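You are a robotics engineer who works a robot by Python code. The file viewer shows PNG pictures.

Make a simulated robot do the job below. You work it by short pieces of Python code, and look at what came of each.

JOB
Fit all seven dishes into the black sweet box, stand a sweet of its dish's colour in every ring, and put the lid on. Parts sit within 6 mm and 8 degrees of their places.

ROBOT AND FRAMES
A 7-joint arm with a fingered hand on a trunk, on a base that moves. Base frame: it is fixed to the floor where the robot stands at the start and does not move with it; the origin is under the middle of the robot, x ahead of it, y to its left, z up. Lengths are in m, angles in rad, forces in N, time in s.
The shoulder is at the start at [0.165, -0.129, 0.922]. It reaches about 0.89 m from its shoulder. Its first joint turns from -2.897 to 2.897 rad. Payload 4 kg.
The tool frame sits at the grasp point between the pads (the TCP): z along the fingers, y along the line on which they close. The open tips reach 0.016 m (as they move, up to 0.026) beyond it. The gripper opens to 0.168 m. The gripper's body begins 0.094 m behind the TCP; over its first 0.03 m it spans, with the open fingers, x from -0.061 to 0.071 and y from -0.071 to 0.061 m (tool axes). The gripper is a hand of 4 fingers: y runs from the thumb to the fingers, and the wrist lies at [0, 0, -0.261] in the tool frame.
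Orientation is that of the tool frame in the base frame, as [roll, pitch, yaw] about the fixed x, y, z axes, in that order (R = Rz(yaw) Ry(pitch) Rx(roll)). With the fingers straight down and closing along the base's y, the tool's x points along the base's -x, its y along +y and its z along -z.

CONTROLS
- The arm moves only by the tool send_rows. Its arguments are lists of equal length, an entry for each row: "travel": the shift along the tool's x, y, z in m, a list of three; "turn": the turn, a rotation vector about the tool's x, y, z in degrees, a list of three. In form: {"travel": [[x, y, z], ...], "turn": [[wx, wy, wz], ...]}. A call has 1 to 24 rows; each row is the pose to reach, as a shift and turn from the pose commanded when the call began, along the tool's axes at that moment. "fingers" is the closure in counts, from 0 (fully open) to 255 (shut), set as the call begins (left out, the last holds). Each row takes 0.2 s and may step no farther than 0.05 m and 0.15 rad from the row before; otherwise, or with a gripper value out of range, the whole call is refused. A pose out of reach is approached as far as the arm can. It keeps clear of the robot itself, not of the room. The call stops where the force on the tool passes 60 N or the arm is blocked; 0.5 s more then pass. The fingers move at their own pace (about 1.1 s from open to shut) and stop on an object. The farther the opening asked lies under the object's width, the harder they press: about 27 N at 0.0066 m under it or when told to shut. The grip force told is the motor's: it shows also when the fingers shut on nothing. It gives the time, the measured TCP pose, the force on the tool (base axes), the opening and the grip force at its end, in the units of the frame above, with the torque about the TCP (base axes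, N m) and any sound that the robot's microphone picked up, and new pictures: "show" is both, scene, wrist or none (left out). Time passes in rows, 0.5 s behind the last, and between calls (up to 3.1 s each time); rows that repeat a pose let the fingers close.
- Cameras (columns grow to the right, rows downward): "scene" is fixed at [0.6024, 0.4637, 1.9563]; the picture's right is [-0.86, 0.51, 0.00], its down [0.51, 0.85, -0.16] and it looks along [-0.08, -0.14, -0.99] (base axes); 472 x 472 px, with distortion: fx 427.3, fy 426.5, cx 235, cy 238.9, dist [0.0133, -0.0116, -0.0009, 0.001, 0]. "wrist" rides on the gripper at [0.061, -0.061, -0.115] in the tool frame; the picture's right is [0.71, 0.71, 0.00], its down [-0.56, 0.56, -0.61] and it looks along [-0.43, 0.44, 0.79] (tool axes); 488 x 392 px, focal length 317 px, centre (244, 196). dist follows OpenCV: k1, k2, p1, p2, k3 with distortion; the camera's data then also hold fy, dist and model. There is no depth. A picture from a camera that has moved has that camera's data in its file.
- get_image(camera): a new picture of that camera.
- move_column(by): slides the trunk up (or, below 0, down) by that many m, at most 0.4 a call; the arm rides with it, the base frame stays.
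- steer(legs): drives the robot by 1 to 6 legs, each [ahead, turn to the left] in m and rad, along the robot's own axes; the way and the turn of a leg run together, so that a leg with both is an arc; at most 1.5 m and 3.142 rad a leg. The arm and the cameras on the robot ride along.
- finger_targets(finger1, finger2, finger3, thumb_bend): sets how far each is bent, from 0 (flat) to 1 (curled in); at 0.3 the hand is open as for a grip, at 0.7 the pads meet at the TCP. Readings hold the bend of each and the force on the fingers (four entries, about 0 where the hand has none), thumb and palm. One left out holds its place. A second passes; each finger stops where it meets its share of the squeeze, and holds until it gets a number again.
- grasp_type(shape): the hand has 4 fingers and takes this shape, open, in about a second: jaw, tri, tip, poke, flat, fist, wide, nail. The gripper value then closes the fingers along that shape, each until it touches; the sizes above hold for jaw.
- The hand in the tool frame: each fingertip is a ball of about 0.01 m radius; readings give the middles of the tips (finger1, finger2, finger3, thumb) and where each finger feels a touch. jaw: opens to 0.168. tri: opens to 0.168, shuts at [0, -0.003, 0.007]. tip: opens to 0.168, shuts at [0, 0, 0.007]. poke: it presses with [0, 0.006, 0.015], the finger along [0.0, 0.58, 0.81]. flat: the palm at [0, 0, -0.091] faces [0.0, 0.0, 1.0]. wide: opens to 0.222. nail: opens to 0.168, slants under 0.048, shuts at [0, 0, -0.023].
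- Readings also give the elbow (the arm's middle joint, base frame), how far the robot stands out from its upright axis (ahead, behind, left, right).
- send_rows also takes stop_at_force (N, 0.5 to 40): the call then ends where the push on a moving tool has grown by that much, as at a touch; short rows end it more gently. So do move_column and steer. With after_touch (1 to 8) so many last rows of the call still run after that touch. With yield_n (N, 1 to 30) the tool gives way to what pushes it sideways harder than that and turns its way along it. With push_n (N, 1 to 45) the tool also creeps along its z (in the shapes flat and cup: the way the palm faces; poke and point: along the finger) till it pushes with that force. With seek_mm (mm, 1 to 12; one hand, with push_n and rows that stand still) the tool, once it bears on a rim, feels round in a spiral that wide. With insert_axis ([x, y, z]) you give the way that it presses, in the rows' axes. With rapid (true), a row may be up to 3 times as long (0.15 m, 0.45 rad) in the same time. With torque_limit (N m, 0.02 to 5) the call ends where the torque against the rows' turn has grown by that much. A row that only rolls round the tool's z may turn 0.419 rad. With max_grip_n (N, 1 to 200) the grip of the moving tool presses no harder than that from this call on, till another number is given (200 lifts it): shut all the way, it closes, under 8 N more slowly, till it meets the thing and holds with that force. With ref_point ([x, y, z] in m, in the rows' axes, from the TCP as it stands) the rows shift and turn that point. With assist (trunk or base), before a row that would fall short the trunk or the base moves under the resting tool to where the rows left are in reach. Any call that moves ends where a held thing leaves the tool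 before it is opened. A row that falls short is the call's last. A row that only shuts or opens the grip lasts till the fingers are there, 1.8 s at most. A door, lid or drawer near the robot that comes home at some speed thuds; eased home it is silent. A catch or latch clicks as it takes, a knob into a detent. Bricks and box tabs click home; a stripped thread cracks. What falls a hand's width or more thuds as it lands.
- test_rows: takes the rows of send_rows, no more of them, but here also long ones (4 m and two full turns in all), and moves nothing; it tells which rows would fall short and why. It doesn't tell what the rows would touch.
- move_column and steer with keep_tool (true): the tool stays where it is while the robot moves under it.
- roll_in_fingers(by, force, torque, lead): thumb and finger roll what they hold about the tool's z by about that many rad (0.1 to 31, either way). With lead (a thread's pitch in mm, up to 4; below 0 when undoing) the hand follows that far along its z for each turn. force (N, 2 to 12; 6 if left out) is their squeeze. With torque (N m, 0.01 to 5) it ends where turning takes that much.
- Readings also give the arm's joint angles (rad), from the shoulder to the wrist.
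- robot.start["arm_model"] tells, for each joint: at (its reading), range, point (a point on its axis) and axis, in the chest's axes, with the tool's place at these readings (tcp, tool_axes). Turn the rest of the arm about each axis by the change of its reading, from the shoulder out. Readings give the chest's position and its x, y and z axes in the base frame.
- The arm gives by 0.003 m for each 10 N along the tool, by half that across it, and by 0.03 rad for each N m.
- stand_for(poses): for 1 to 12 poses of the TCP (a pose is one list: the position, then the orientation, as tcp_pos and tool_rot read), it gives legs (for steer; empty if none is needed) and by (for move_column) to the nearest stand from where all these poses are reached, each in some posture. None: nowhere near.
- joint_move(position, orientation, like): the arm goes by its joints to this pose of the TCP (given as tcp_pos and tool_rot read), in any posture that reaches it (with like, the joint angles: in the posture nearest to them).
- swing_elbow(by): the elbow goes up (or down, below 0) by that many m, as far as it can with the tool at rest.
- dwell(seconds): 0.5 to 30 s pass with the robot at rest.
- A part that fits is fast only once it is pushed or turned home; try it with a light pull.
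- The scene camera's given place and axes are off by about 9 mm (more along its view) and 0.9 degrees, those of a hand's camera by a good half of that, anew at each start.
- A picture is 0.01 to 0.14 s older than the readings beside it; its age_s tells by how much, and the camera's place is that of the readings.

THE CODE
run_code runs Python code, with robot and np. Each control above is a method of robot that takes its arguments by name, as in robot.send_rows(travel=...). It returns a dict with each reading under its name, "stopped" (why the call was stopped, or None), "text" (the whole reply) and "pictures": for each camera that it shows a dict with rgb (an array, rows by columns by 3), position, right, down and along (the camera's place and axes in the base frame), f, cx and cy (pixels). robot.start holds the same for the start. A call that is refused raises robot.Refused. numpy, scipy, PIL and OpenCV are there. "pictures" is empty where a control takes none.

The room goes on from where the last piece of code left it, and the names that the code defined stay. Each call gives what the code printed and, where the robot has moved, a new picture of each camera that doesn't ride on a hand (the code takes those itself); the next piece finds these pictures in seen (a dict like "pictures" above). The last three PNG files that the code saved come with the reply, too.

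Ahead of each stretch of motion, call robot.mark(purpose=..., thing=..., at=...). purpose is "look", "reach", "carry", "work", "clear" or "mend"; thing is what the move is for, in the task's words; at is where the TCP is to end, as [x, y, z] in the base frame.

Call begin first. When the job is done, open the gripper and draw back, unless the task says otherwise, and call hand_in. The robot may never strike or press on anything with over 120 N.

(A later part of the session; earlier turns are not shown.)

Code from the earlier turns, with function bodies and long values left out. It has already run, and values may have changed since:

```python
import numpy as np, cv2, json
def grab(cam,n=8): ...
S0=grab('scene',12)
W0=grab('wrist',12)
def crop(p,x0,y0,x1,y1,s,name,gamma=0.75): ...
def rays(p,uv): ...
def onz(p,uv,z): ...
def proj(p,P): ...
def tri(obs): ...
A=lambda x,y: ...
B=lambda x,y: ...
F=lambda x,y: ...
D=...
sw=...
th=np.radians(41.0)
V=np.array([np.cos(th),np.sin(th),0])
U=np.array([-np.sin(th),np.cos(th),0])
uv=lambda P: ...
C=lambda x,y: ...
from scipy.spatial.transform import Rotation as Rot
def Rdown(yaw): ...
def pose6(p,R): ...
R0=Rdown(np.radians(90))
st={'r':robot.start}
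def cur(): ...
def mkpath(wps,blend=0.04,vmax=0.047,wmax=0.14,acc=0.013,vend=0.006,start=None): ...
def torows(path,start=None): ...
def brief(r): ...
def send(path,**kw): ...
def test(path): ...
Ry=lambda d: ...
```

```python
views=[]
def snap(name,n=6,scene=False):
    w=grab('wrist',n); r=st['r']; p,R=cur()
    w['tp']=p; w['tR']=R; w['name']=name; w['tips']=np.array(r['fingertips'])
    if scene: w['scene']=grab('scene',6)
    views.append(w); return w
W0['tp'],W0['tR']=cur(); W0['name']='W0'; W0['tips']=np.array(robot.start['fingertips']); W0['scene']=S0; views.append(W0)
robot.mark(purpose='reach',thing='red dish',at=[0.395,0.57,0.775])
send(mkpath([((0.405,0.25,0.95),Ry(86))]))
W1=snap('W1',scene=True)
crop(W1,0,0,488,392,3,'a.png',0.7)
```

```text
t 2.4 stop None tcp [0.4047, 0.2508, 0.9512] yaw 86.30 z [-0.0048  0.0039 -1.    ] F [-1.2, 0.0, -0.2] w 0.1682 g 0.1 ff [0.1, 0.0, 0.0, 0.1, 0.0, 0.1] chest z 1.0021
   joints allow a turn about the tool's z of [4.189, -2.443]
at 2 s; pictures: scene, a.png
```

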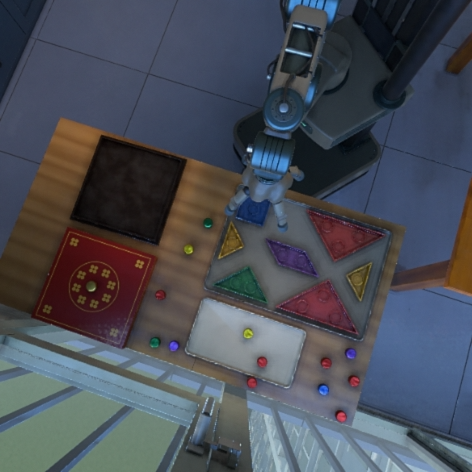

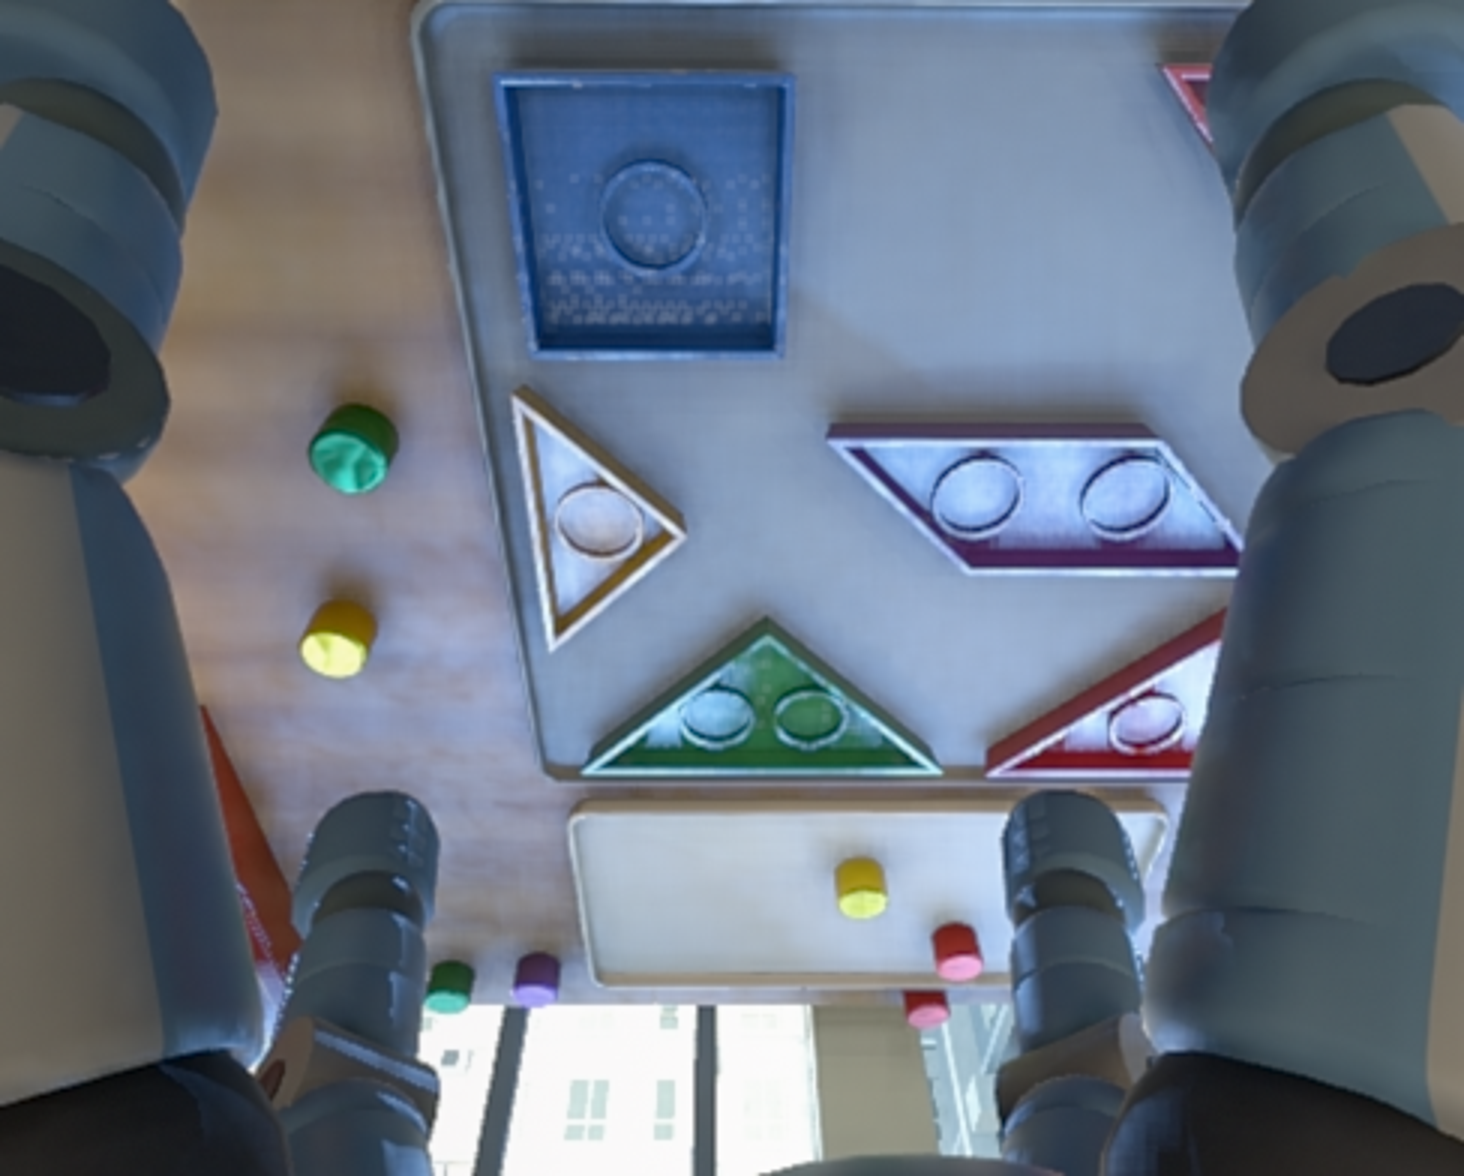

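```python
send(mkpath([((0.385,0.55,0.875),Ry(86))]))
W2=snap('W2',scene=True)
crop(W2,0,0,488,392,3,'a.png',0.7)
print(st['r']['text'])
```

```text
t 5.0 stop None tcp [0.3875, 0.5463, 0.8708] yaw 85.73 z [ 0.0036 -0.0049 -1.    ] F [-1.0, 0.6, -0.3] w 0.1682 g 0.1 ff [0.1, 0.0, 0.1, 0.0, 0.1, 0.0] chest z 1.0021
   joints allow a turn about the tool's z of [3.491, -2.618]
clock: 5.0
tcp_pos: [0.3875, 0.5463, 0.8708]
tool_rot: [-3.137, 0.004, 3.067]
force: [-1.0, 0.6, -0.3]
moment: [0.02, -0.02, 0.01]
gripper_width: 0.1682
gripper_force: 0.1
shape: jaw
bend: [0.3, 0.3, 0.3, 0.3]
finger forces: [0.1, 0.0, 0.1, 0.0, 0.1, 0.0]
fingertips: [[0.0931, -0.0006, 0.0073], [0.0004, 0.0936, 0.007], [-0.0932, 0.0, 0.0075], [-0.0002, -0.0924, 0.0068]]
joint angles: [-0.831, -0.274, 0.679, 1.192, 0.021, 1.272, -0.41]
elbow: [0.2579, 0.2963, 1.1827]
joints allow a turn about the tool's z of: [3.491, -2.618]
trunk travel left (down, up): [-0.486, 0.104]
robot x, y, heading: [-0.0022, -0.0013, -0.002]
stands out: [0.494, 0.255, 0.652, 0.267]
chest position: [-0.0004, -0.0003, 1.0021]
chest axes: [[1.0, 0.0, 0.0], [0.0, 1.0, -0.0002], [0.0, 0.0002, 1.0]]
at 5 s; pictures: scene, a.png
```

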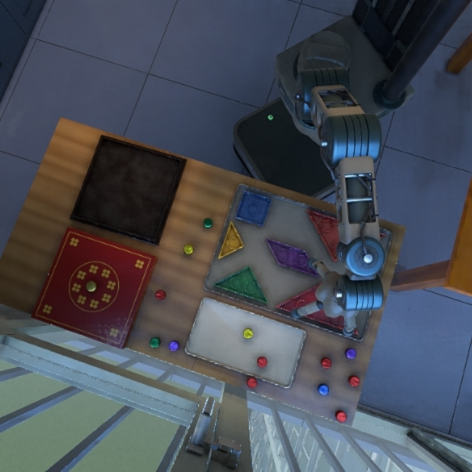

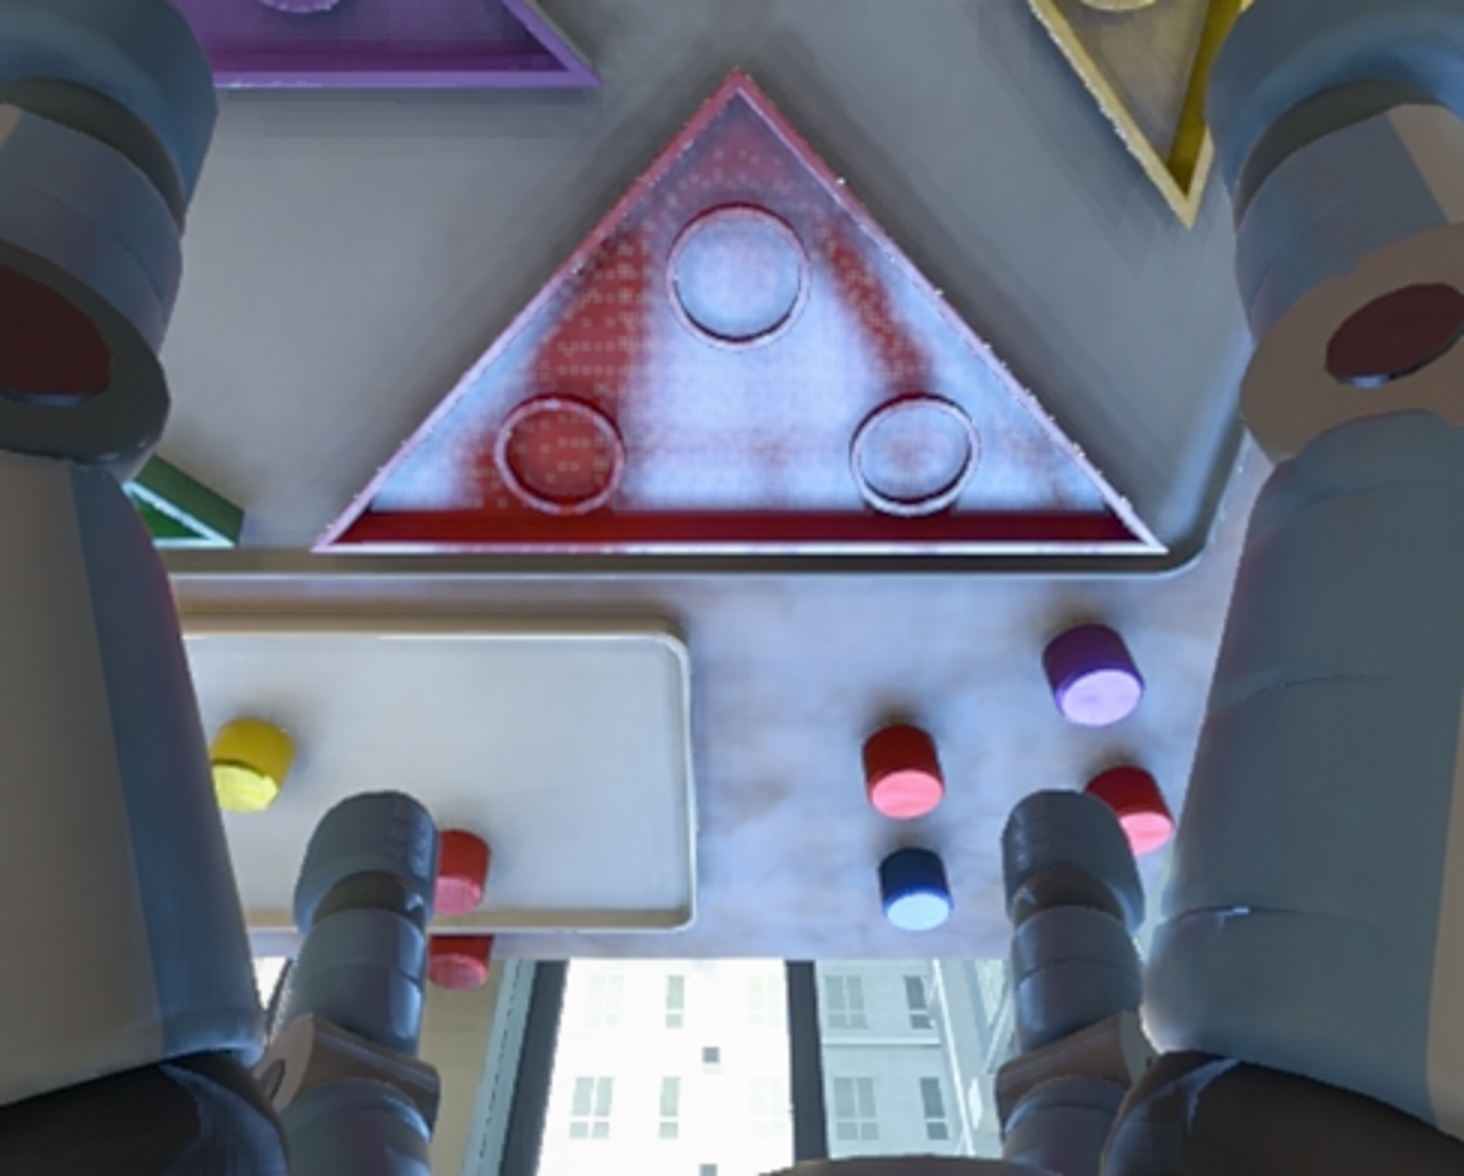

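```python
from scipy.optimize import least_squares
# commanded pose bookkeeping
def Tm(p,R): T=np.eye(4);T[:3,:3]=R;T[:3,3]=p;return T
am=robot.start['arm_model']
Tc=Tm(W0['tp'],W0['tR'])
Tc=Tc@np.linalg.inv(Tm(W0['tp'],W0['tR']))@Tm([0.405,0.25,0.95],Ry(86))
Tc=Tc@np.linalg.inv(Tm(W1['tp'],W1['tR']))@Tm([0.385,0.55,0.875],Ry(86))
print('cmd',Tc[:3,3],Tc[:3,2],'meas',W2['tp'],W2['tR'][:,2])
for w in views:
    Rc=np.stack([w['right'],w['down'],w['along']],1)
    print(w['tR'].T@(w['position']-w['tp']),(w['tR'].T@Rc).T.ravel())
obs={'W0':{'sg1':F(867,680),'sy1':F(801,785),'sr1':F(732,920),'sg2':F(759,1013),'sp1':F(826,1009),'knob':F(470,990),'db0':(270+718/9,140+245/9),'db1':(270+1230/9,140+276/9),'db2':(270+1050/9,140+668/9),'db3':(270+592/9,140+642/9),'dy10':(270+532/9,140+688/9),'dy11':(270+758/9,140+937/9),'dy12':(270+404/9,140+1115/9)},
'W1':{'db0':F(493,73),'db1':F(795,73),'db2':F(784,358),'db3':F(530,358),'dy10':F(513,394),'dy11':F(686,537),'dy12':F(551,652),'dg0':F(581,774),'dg2':F(943,774),'dp0':F(826,438),'dp1':F(1160,438),'dp3':F(966,574),'dr20':F(985,777),'dr10':F(1162,68),
 'sg1':F(349,461),'sy1':F(333,652),'sg2':F(447,996),'sp1':F(536,990),'ty2':F(862,902),'tr2':F(960,965),'sr3':F(928,1014)},
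'W2':{'dr21':F(738,67),'dr20':F(310,552),'dr22':F(1170,552),'dp2':F(602,87),'dg2':F(237,546),'dy22':F(1190,231),'ty2':F(244,787),'sr4':F(907,794),'sp2':F(1100,697),'sb':F(918,909)},
'S':{'knob':B(428,968)}}
for k,v in sw.items(): obs['S'][('t' if k in('y2','r2') else 's')+k]=v
for k,n in [('blue','db'),('y1','dy1'),('y2','dy2'),('green','dg'),('purple','dp'),('r1','dr1'),('r2','dr2')]:
    for i,q in enumerate(D[k]): obs['S'][n+str(i)]=q
Rn=np.mean([w['tR'].T@np.stack([w['right'],w['down'],w['along']],1) for w in views],0); Rn=Rot.from_matrix(Rn).as_matrix()
tn=np.mean([w['tR'].T@(w['position']-w['tp']) for w in views],0)
def wcam(w,c,e=np.zeros(6)):
    R=Rot.from_rotvec(e[3:]).as_matrix()@w['tR']; Rc=R@Rot.from_rotvec(c[3:6]).as_matrix()@Rn
    return dict(position=w['tp']+e[:3]+R@(tn+c[:3]),right=Rc[:,0],down=Rc[:,1],along=Rc[:,2],f=w['f'],cx=244.,cy=196.,rgb=w['rgb'])
def scam(s,c):
    Rc=Rot.from_rotvec(c[3:6]).as_matrix()@np.stack([s['right'],s['down'],s['along']],1)
    q=dict(s); q.update(position=s['position']+c[:3],right=Rc[:,0],down=Rc[:,1],along=Rc[:,2]); return q
names=sorted({k for o in obs.values() for k in o})
X0=np.array([onz(S0,obs['S'][n],0.816 if n=='knob' else 0.772) for n in names])
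def unpack(x): return x[:6],x[6:12],x[12:30].reshape(3,6),x[30:33],x[33:].reshape(-1,3)
def res(x):
    cw,cs,E,zz,X=unpack(x); r=[cw[:3]/0.003,cw[3:]/0.005,cs[:3]/0.008,cs[3:]/0.01,(E[:,:3]/0.0004).ravel(),(E[:,3:]/0.001).ravel()]
    for vn,o in obs.items():
        cam=scam(S0,cs) if vn=='S' else wcam(views[int(vn[1])],cw,E[int(vn[1])])
        idx=[names.index(k) for k in o]
        sg=np.array([ (0.8 if k[0]=='d' else 0.3) if vn=='S' else 0.5 for k in o])[:,None]
        r.append(((proj(cam,X[idx])-np.array(list(o.values())))/sg).ravel())
    for n,P in zip(names,X):
        if n[0] in 'dst': r.append([(P[2]-zz['dst'.index(n[0])])/0.0003])
    return np.concatenate(r)
sol=least_squares(res,np.r_[np.zeros(30),0.77,0.77,0.772,X0.ravel()],loss='soft_l1',x_scale=0.001)
cw,cs,E,zz,X=unpack(sol.x);print('cw',cw,'\ncs',cs,'\n',E,zz,np.sqrt(np.mean(sol.fun**2)))
PT=dict(zip(names,X))
for n in names: print(n,PT[n],end='; ')
```

```text
cmd [0.3872 0.549  0.8725] [ 0.0047 -0.0039 -1.    ] meas [0.3875 0.5463 0.8708] [ 0.0036 -0.0049 -1.    ]
[ 0.0578 -0.062  -0.1166] [ 0.707   0.7072 -0.0031 -0.5589  0.556  -0.615  -0.4333  0.4366  0.7884]
[ 0.0585 -0.0615 -0.1154] [ 0.7067  0.7075  0.0032 -0.5574  0.5596 -0.6133 -0.4356  0.4317  0.7898]
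[ 0.0596 -0.0602 -0.1174] [ 0.707   0.7072  0.0021 -0.5565  0.5581 -0.6154 -0.4364  0.4339  0.7883]
cw [-0.0001  0.0006  0.0005  0.0027  0.0001 -0.0038] 
cs [ 0.0055 -0.0003  0.0057 -0.0077 -0.007   0.0086] 
 [[-0.0002  0.0002  0.0003  0.0012  0.0002  0.0001]
 [ 0.0003 -0.0005 -0.0003 -0.002  -0.0002  0.0002]
 [-0.0001  0.0001 -0.      0.      0.     -0.0001]] [0.7747 0.7746 0.7789] 0.5021988008239124
db0 [0.422  0.1762 0.7746]; db1 [0.3672 0.2382 0.7747]; db2 [0.4297 0.2931 0.7747]; db3 [0.4845 0.2309 0.7747]; dg0 [0.6378 0.3629 0.7747]; dg1 [0.5215 0.3711 0.7747]; dg2 [0.5281 0.4857 0.7748]; dp0 [0.4412 0.3245 0.7747]; dp1 [0.3645 0.4114 0.7747]; dp2 [0.3707 0.4943 0.7747]; dp3 [0.4473 0.4067 0.7747]; dr10 [0.2996 0.3126 0.7747]; dr11 [0.3097 0.4814 0.7747]; dr12 [0.1457 0.4896 0.7747]; dr20 [0.5166 0.5018 0.7748]; dr21 [0.3501 0.5126 0.7747]; dr22 [0.3612 0.679  0.7747]; dy10 [0.499  0.2337 0.7746]; dy11 [0.5051 0.3148 0.7747]; dy12 [0.5856 0.3098 0.7747]; dy20 [0.2208 0.5335 0.7747]; dy21 [0.3036 0.5288 0.7747]; dy22 [0.3094 0.6078 0.7747]; knob [0.9172 0.206  0.8141]; sb [0.52   0.7524 0.7746]; sg1 [0.5591 0.2047 0.7746]; sg2 [0.848  0.4193 0.7745]; sp1 [0.808  0.4537 0.7745]; sp2 [0.4067 0.7104 0.7746]; sr1 [0.7739 0.3152 0.7746]; sr3 [0.6741 0.6425 0.7746]; sr4 [0.477  0.6991 0.7747]; sr5 [0.4379 0.7747 0.7746]; sr6 [0.5154 0.8317 0.7746]; sy1 [0.6441 0.2432 0.7747]; tr2 [0.6225 0.6094 0.779 ]; ty2 [0.6179 0.5274 0.7788];
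at 5 s; pictures: none, as the robot has not moved
```

```python
g=robot.get_image(camera='wrist'); print(g['text'],g['taken']); q=g['pictures']['wrist']; print(q['position'],W2['position'],q['along'],W2['along'])
def camtool(w):
    Rc=Rot.from_matrix(np.stack([w['right'],w['down'],w['along']],1)).as_matrix(); R=Rc@Rn.T; return w['position']-R@tn,R
for w in views:
    w['rp'],w['rR']=w['tp'],w['tR']; w['cp'],w['cR']=camtool(w)
    print(w['name'],w['rp'],w['cp'],w['rR'][:,2],w['cR'][:,2],w['rR'][:,1],w['cR'][:,1])
for src in 'rc':
    for w in views: w['tp'],w['tR']=w[src+'p'],w[src+'R']
    s2=least_squares(res,sol.x,loss='soft_l1',x_scale=0.001); a=unpack(s2.x); print(src,s2.cost,a[0],a[1],a[3],'\n',a[2])
for w in views: w['tp'],w['tR']=w['rp'],w['rR']
```

```text
taken 
[0.3232 0.4913 0.9882] [0.3232 0.4913 0.9882] [ 0.4704  0.3963 -0.7885] [ 0.4704  0.3963 -0.7885]
W0 [ 0.415  -0.0437  1.0418] [ 0.4155 -0.0441  1.042 ] [ 0.001  -0.0016 -1.    ] [-0.0013  0.0016 -1.    ] [-0.0006  1.     -0.0016] [-0.0007  1.      0.0016]
W1 [0.4047 0.2508 0.9512] [0.4049 0.2502 0.95  ] [-0.0048  0.0039 -1.    ] [-0.0044  0.001  -1.    ] [0.0646 0.9979 0.0036] [0.0647 0.9979 0.0007]
W2 [0.3875 0.5463 0.8708] [0.3868 0.5473 0.8718] [ 0.0036 -0.0049 -1.    ] [ 0.0053 -0.0053 -1.    ] [ 0.0745  0.9972 -0.0046] [ 0.0744  0.9972 -0.0049]
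r 23.500515665907358 [-0.0001  0.0006  0.0005  0.0027  0.0001 -0.0038] [ 0.0055 -0.0003  0.0057 -0.0077 -0.007   0.0086] [0.7747 0.7746 0.7789] 
 [[-0.0002  0.0002  0.0003  0.0012  0.0002  0.0001]
 [ 0.0003 -0.0005 -0.0003 -0.002  -0.0002  0.0002]
 [-0.0001  0.0001 -0.      0.      0.     -0.0001]]
c 21.4175735248839 [ 0.0011  0.001   0.0009  0.0021 -0.0012 -0.0034] [ 0.0079 -0.0027  0.0085 -0.0049 -0.0047  0.0082] [0.7744 0.7743 0.7784] 
 [[-0.0002 -0.0001 -0.     -0.0002  0.0003 -0.0001]
 [ 0.0003  0.0003  0.0003  0.0003 -0.0008  0.0007]
 [-0.0001 -0.0002 -0.0003 -0.0002  0.0003 -0.0004]]
at 5 s; pictures: none, as the robot has not moved
```

```python
for w in views: w['tp'],w['tR']=w['cp'],w['cR']
cw,cs,E,zz,X=unpack(s2.x); PT=dict(zip(names,X))
c2=wcam(W2,cw,E[2]); zt=zz[0]
o=onz(c2,[F(310,552),F(738,67),F(1170,552)],zt); i=onz(c2,[F(335,544),F(738,93),F(1143,544)],zt)
print(uv(o),uv(i),np.linalg.norm(o[0]-o[2]))
pin=onz(c2,F(738,544),zt)
for d in (0.008,0.01,0.012,0.014): print(d,proj(c2,pin-[0,0,d])*3)
crop(W2,90,10,400,200,5,'a.png',0.7)
crop(W2,270,195,400,320,10,'b.png',0.7)
```

```text
[[0.041 0.72 ]
 [0.159 0.6  ]
 [0.278 0.718]] [[0.048 0.717]
 [0.159 0.605]
 [0.27  0.716]] 0.23694089041332467
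0.008 [[738.1574 527.5181]]
0.01 [[738.1956 523.5189]]
0.012 [[738.2334 519.5665]]
0.014 [[738.2707 515.6601]]
at 5 s; pictures: a.png, b.png
```

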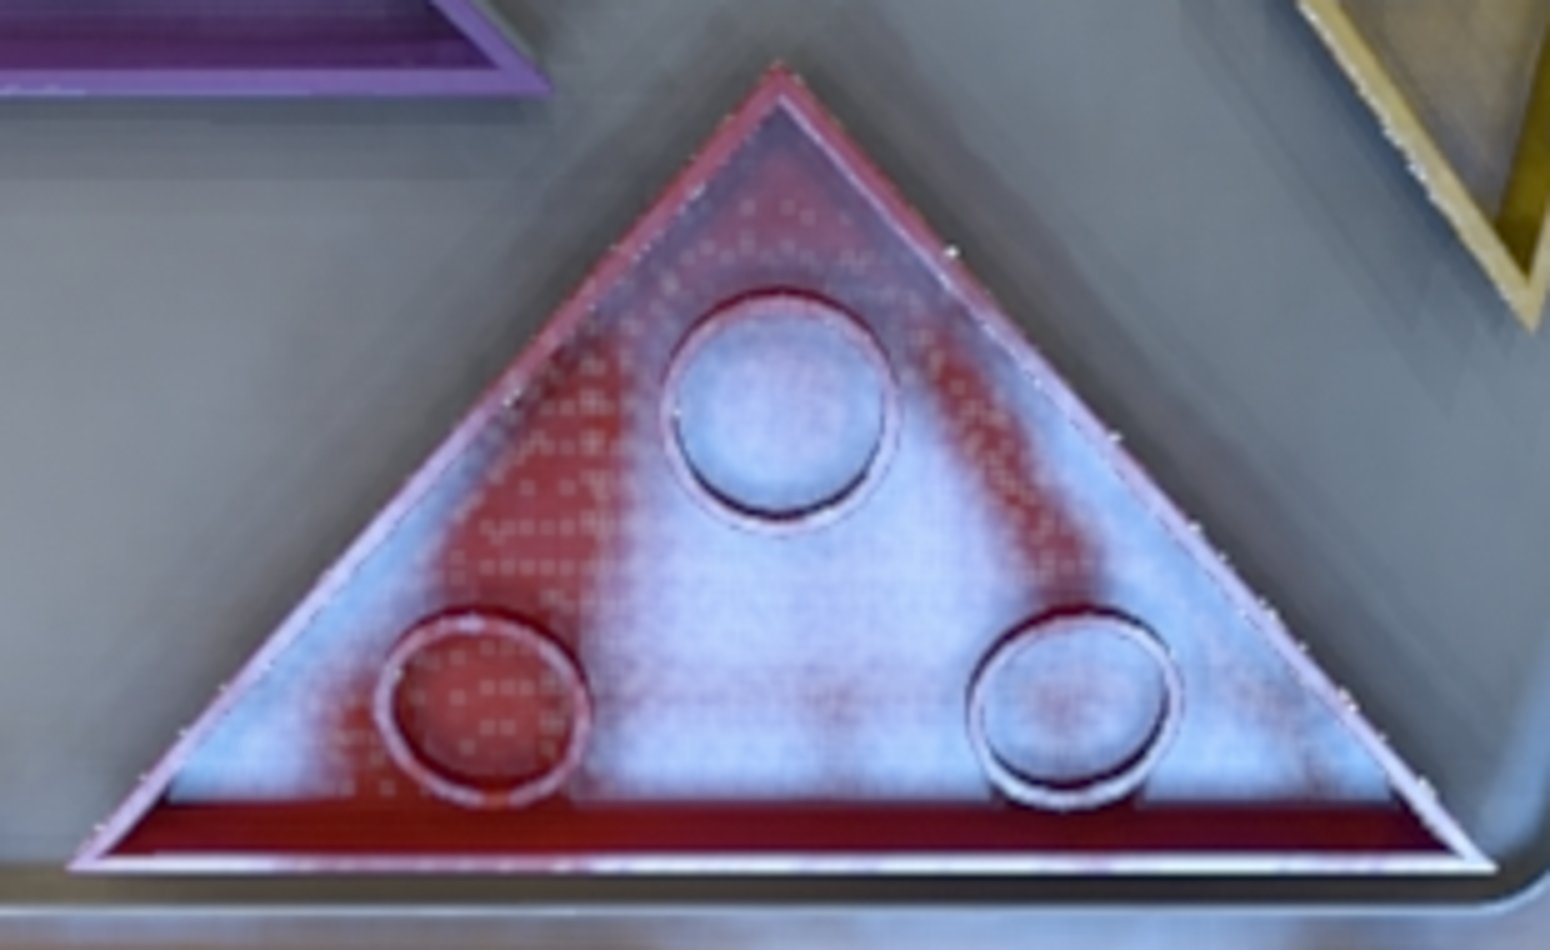

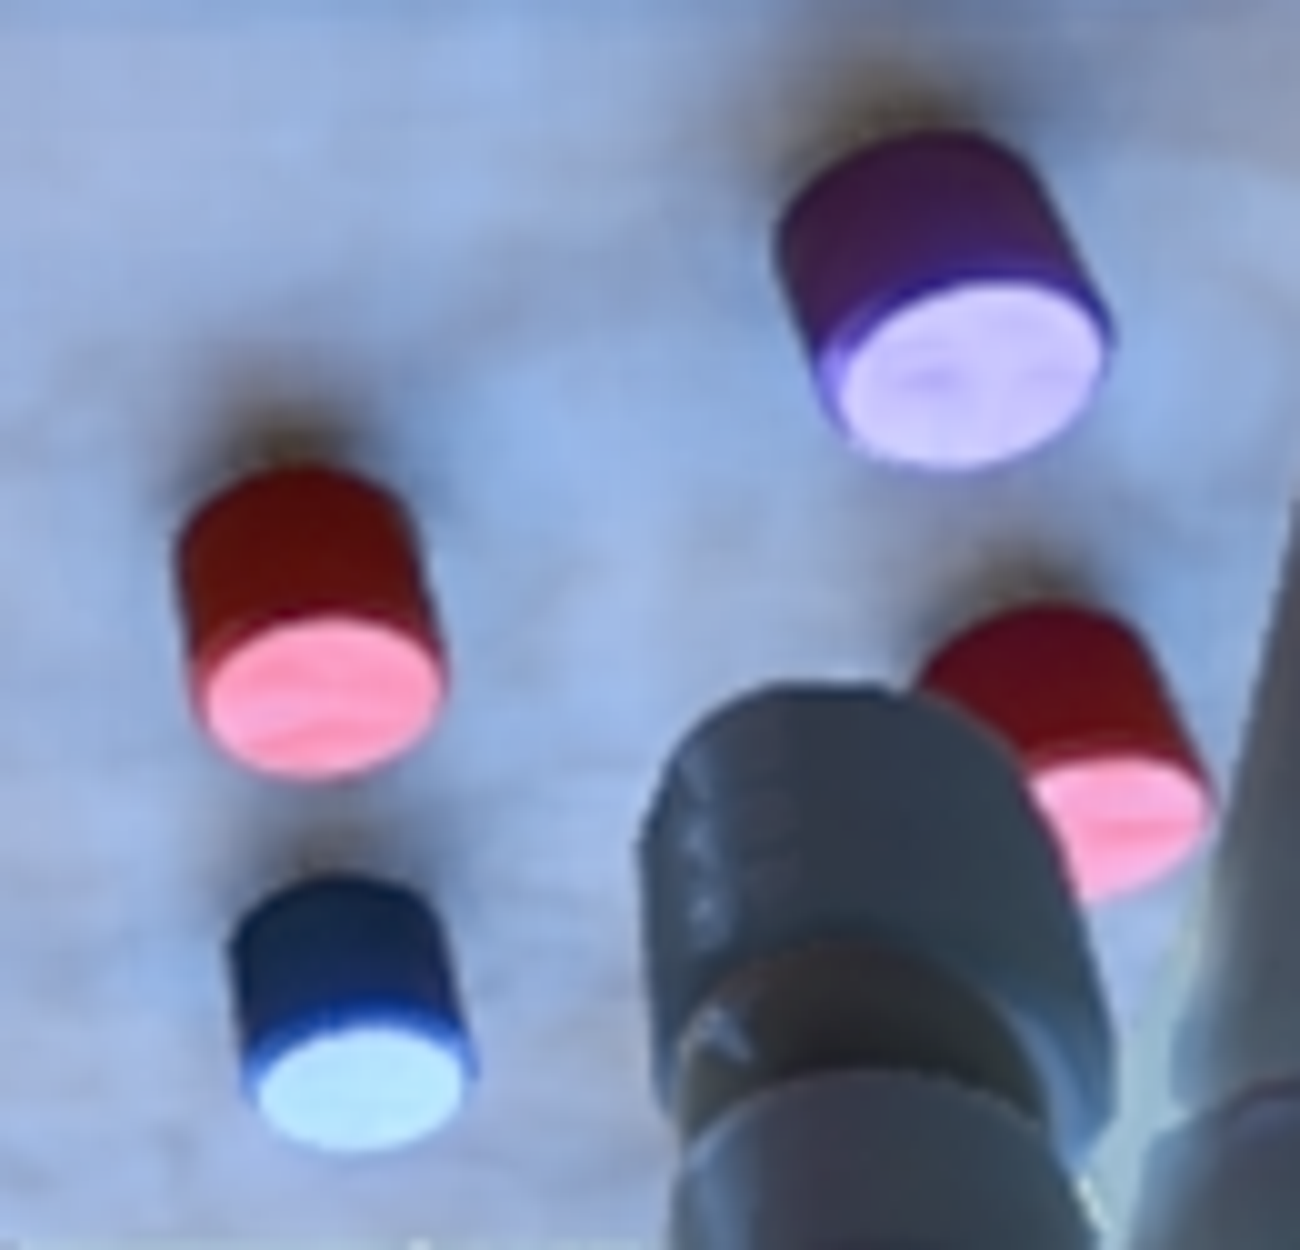

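```python
c1=wcam(W1,cw,E[1]); c0=wcam(W0,cw,E[0])
print(W2['rgb'][166:192,244:248].mean(1).round(0).T)
def hz(c,top,bot,z):
    P=onz(c,top,z); ds=np.arange(0,0.06,0.0001); q=proj(c,P-np.outer(ds,[0,0,1])); e=np.linalg.norm(q-bot,axis=1); return ds[e.argmin()],e.min()
G=lambda x,y:(270+x/10,195+y/10)
print('sweet h',hz(c2,G(320,612),G(300,467),zz[1]),hz(c2,G(985,275),G(925,130),zz[1]))
print('sweet d',np.linalg.norm(onz(c2,G(190,695),zz[1]-0.001)-onz(c2,G(449,695),zz[1]-0.001)))
H=lambda x,y:(90+x/5,10+y/5)
for z in (0.765,0.768):
  print('ring',uv(onz(c2,[H(781,415),H(485,710),H(1077,711)],z)).tolist(),np.linalg.norm(onz(c2,H(661,415),z)-onz(c2,H(901,415),z)),np.linalg.norm(onz(c2,H(677,415),z)-onz(c2,H(885,415),z)))
crop(W2,20,0,220,195,7,'a.png',0.7)
crop(W1,160,110,330,270,8,'b.png',0.7)
crop(W1,130,0,280,130,9,'c.png',0.7)
```

```text
[[109. 100.  91.  79.  59.  59.  58.  59.  61.  63.  64.  64.  63.  52.  74. 133. 191. 203.  97.  20.  32.  34.  33.  32.  44.  81.]
 [133. 115.  94.  66.  30.  16.   8.   4.   5.   6.   5.   6.   7.   4.  44. 128. 204. 222. 109.  23.  29.  30.  29.  30.  47.  93.]
 [203. 179. 149. 108.  58.  34.  18.  12.  11.  13.  13.  14.  18.  21.  71. 163. 237. 244. 121.  27.  30.  29.  28.  31.  57. 118.]]
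sweet h (np.float64(0.019700000000000002), np.float64(0.5336510659497286)) (np.float64(0.020200000000000003), np.float64(0.3538133618124878))
sweet d 0.02648026335826602
ring [[0.159, 0.646], [0.112, 0.694], [0.207, 0.694]] 0.034031538312773085 0.029493995121457194
ring [[0.159, 0.645], [0.112, 0.693], [0.206, 0.692]] 0.033571859207190656 0.029095606627440977
at 5 s; pictures: a.png, b.png, c.png
```

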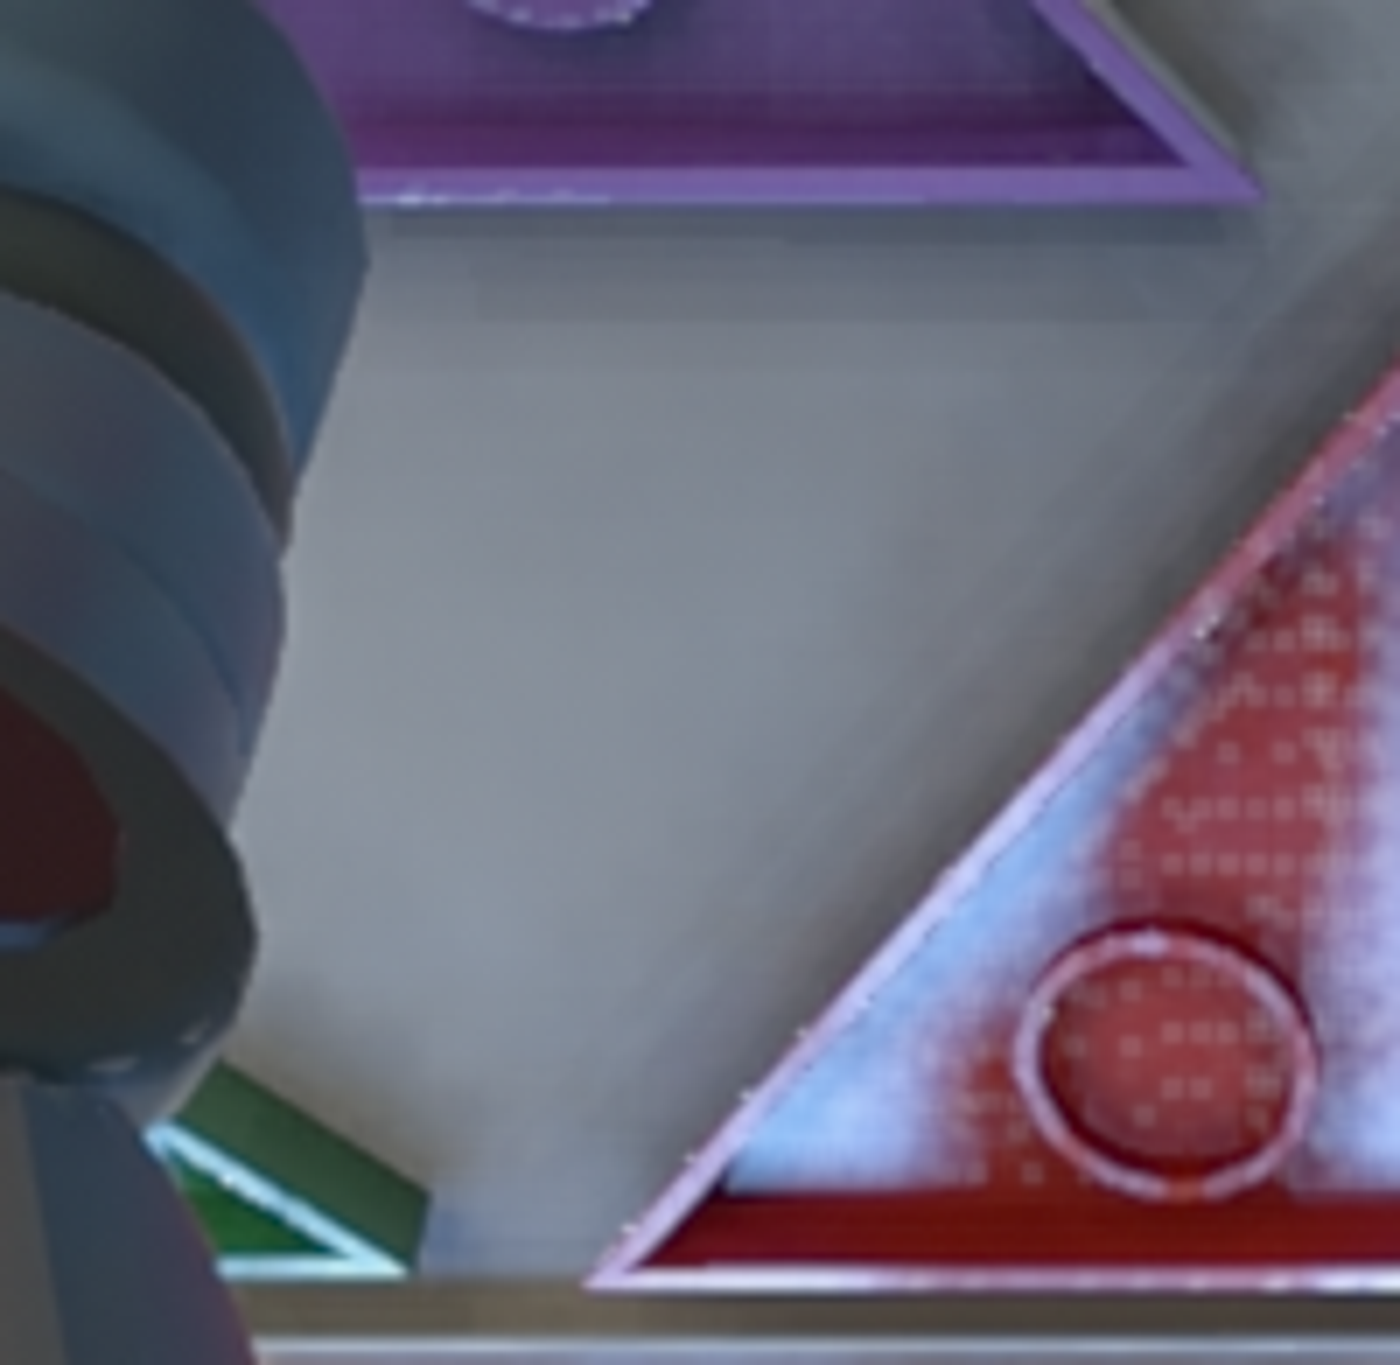

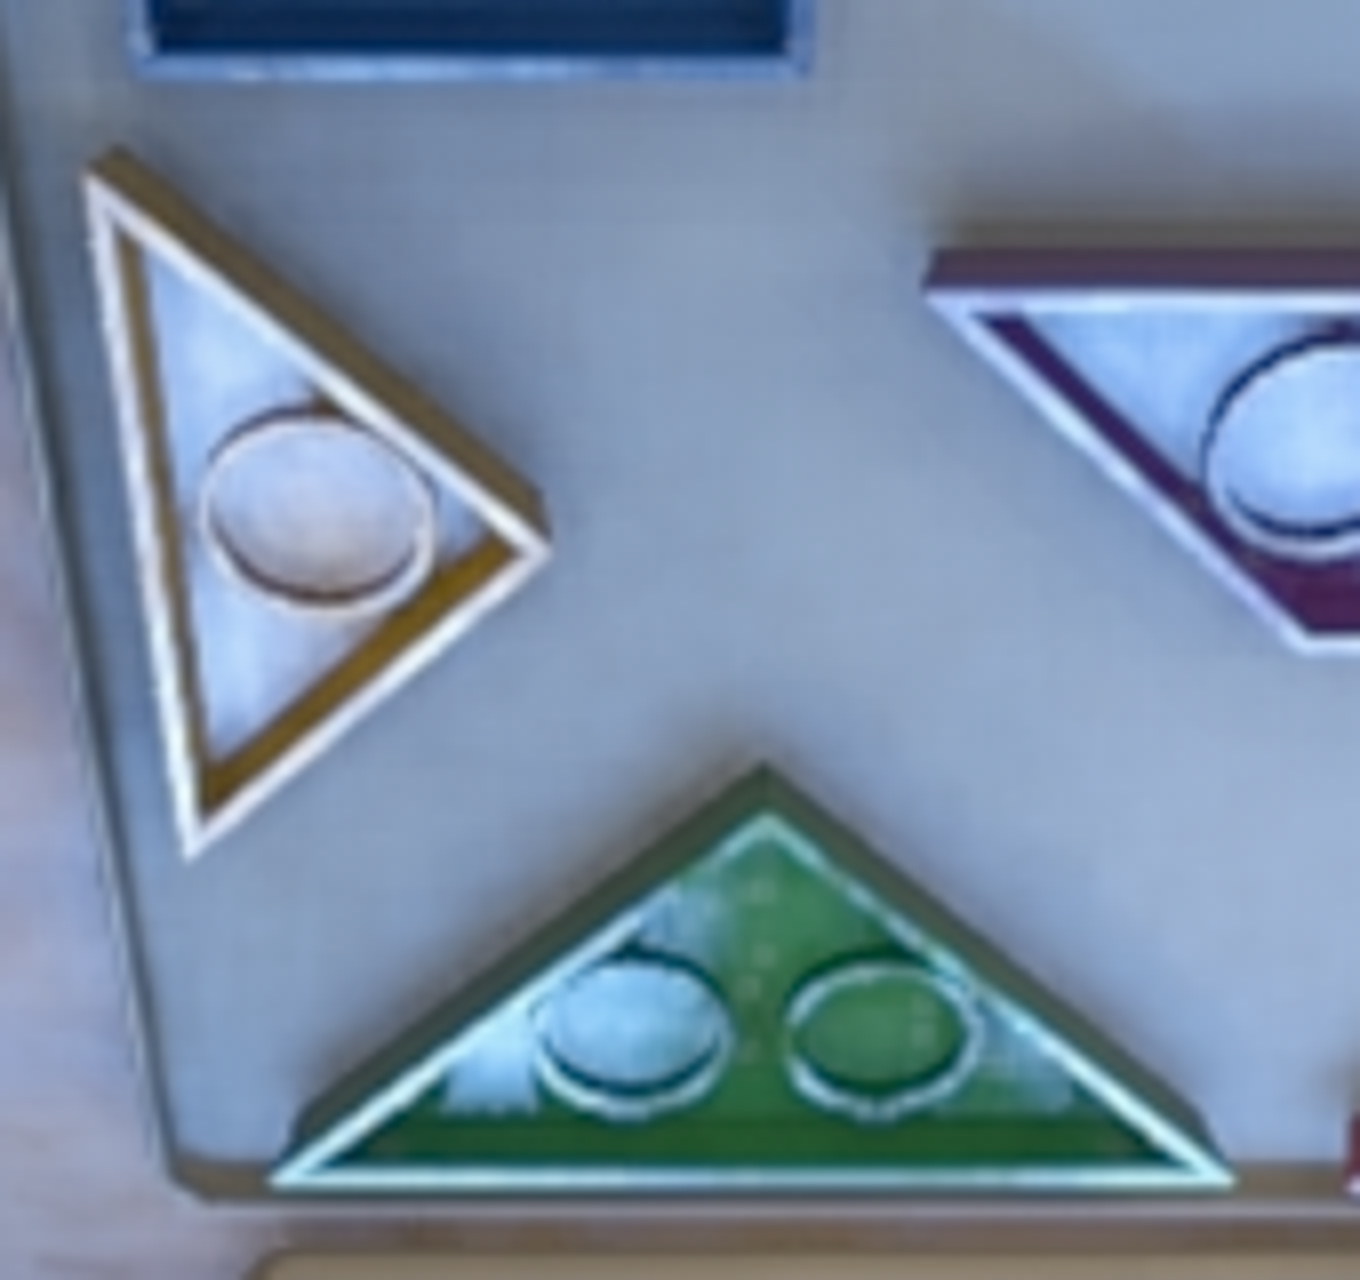

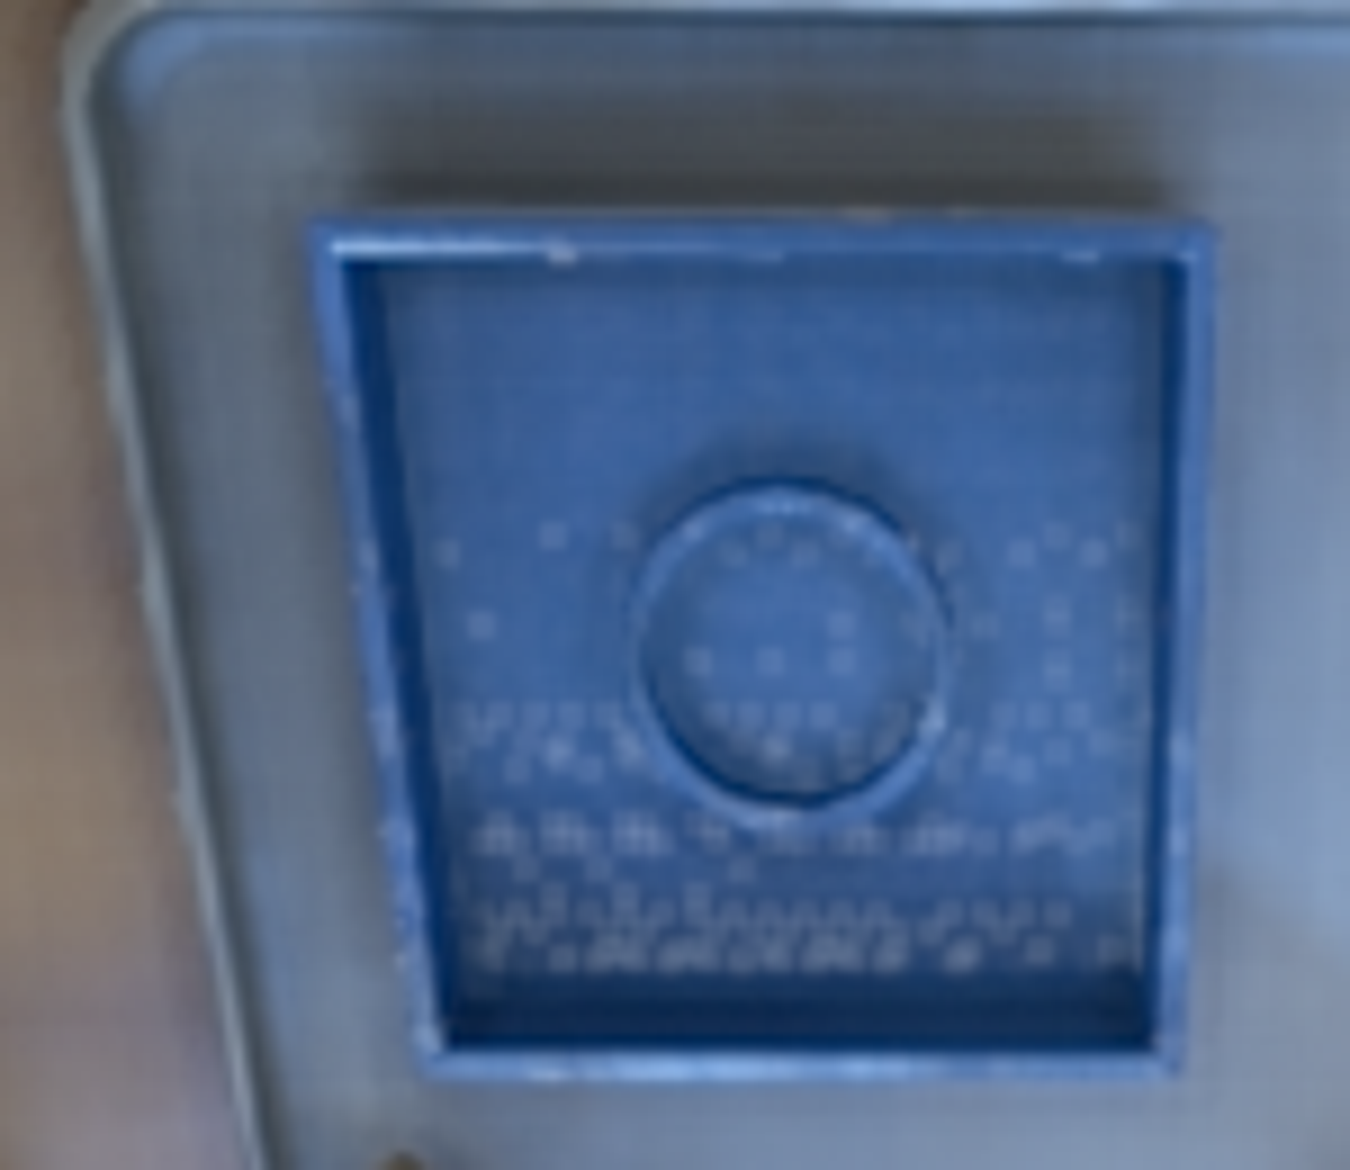

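```python
I=lambda x,y:(20+x/7,y/7); J=lambda x,y:(160+x/8,110+y/8); K=lambda x,y:(130+x/9,y/9)
print('outer',hz(c2,I(410,1272),I(432,1195),zt),hz(c1,J(765,812),J(765,762),zt),hz(c1,J(922,290),J(936,250),zt),hz(c1,J(82,178),J(115,145),zt))
print('inner band',hz(c2,I(1000,168),I(1000,90),zt),hz(c2,(246,181.2),(246,169.8),zt),hz(c1,K(800,1050),K(800,980),zt),hz(c1,K(345,265),K(385,265),zt),hz(c1,J(765,1168),J(765,1115),zt))
print('ring',hz(c2,H(781,520),H(781,508),0.765),hz(c1,J(630,1100),J(630,1083),0.765))
# ring top height by triangulation
print(tri([(c1,F(1145,724)),(c2,H(485,710))]),tri([(c0,(270+578/9,140+898/9)),(c1,J(318,515))]),tri([(c0,(270+877/9,140+433/9)),(c1,K(792,655))]))
print('rim',np.linalg.norm(onz(c2,I(1000,168),zt)-onz(c2,I(1000,204),zt)))
```

```text
outer (np.float64(0.0129), np.float64(3.9484203198896872)) (np.float64(0.0119), np.float64(0.28115579002782703)) (np.float64(0.01), np.float64(2.518852067189754)) (np.float64(0.0114), np.float64(2.2755204213357954))
inner band (np.float64(0.0166), np.float64(8.389023772237818)) (np.float64(0.017), np.float64(0.11310635344732495)) (np.float64(0.0187), np.float64(1.156036622190554)) (np.float64(0.009600000000000001), np.float64(3.213080251249508)) (np.float64(0.012100000000000001), np.float64(0.25455933192879066))
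ring (np.float64(0.0044), np.float64(0.029724423278264085)) (np.float64(0.004), np.float64(0.03965203441823649))
(array([0.4514, 0.5402, 0.7644]), [np.float64(0.0003065248773279525), np.float64(0.0003065248773281083)]) (array([0.5255, 0.2894, 0.7681]), [np.float64(0.0004267611793189739), np.float64(0.0004267611793191955)]) (array([0.4253, 0.2355, 0.7641]), [np.float64(0.0002424795035841293), np.float64(0.000242479503584149)])
rim 0.0028066265101803402
at 5 s; pictures: none, as the robot has not moved
```

```python
st['cmd']=(Tc[:3,3].copy(),Tc[:3,:3].copy())
def meas():
    r=st['r']; return np.array(r['tcp_pos']),Rot.from_euler('xyz',r['tool_rot']).as_matrix()
def cur(): return st['cmd']
def send(path,**kw):
    r=robot.send_rows(**torows(path),**kw); st['r']=r
    if r['stopped'] is None: st['cmd']=(np.array(path[-1][0]),path[-1][1])
    else: st['cmd']=meas(); print('STOPPED:',r['text'][:400])
    brief(r); return r
def snap(name,n=6,scene=False):
    w=grab('wrist',n); r=st['r']
    w['rp'],w['rR']=meas(); w['tp'],w['tR']=camtool(w); w['name']=name; w['tips']=np.array(r['fingertips']); w['cmd']=st['cmd']
    if scene: w['scene']=grab('scene',6)
    views.append(w); print(name,'cam-tool',w['tp'],w['tR'][:,2],'yaw %.2f'%np.degrees(np.arctan2(w['tR'][1,1],w['tR'][0,1])),'minus cmd',w['tp']-st['cmd'][0]); return w
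o=np.array([PT['dr20'],PT['dr21'],PT['dr22']]); mid=(o[0]+o[2])/2; e=(o[2]-o[0]); e/=np.linalg.norm(e); nrm=np.array([-e[1],e[0],0]); nrm*=np.sign(nrm@(o[1]-mid))
g=mid+nrm*0.0419; yaw=np.degrees(np.arctan2(-nrm[1],-nrm[0]))+45; print(g,yaw)
send(mkpath([((g[0],g[1],0.808),Ry(yaw))],vmax=0.02,acc=0.008,vend=0.004),fingers=178)
print(st['r']['fingertips'],st['r']['bend'])
W3=snap('W3',scene=True)
crop(W3,0,0,488,392,3,'a.png',0.7)
```

```text
[0.4067 0.5643 0.7744] 86.30480028275937
t 6.6 stop None tcp [0.4063, 0.5642, 0.8099] yaw 86.30 z [-0.0019  0.0017 -1.    ] F [-0.2, 0.4, 0.0] w 0.0673 g 0.1 ff [0.1, 0.1, 0.0, 0.1, 0.0, 0.0] chest z 1.0021
   joints allow a turn about the tool's z of [3.491, -2.618]
[[0.0456, -0.0004, 0.0069], [-0.0004, 0.0462, 0.0062], [-0.0457, -0.0007, 0.0075], [-0.0001, -0.0414, 0.0068]] [0.52, 0.52, 0.52, 0.55]
W3 cam-tool [0.4057 0.5654 0.8103] [-0.003   0.0029 -1.    ] yaw 86.32 minus cmd [-0.001   0.0011  0.0023]
at 7 s; pictures: scene, a.png
```

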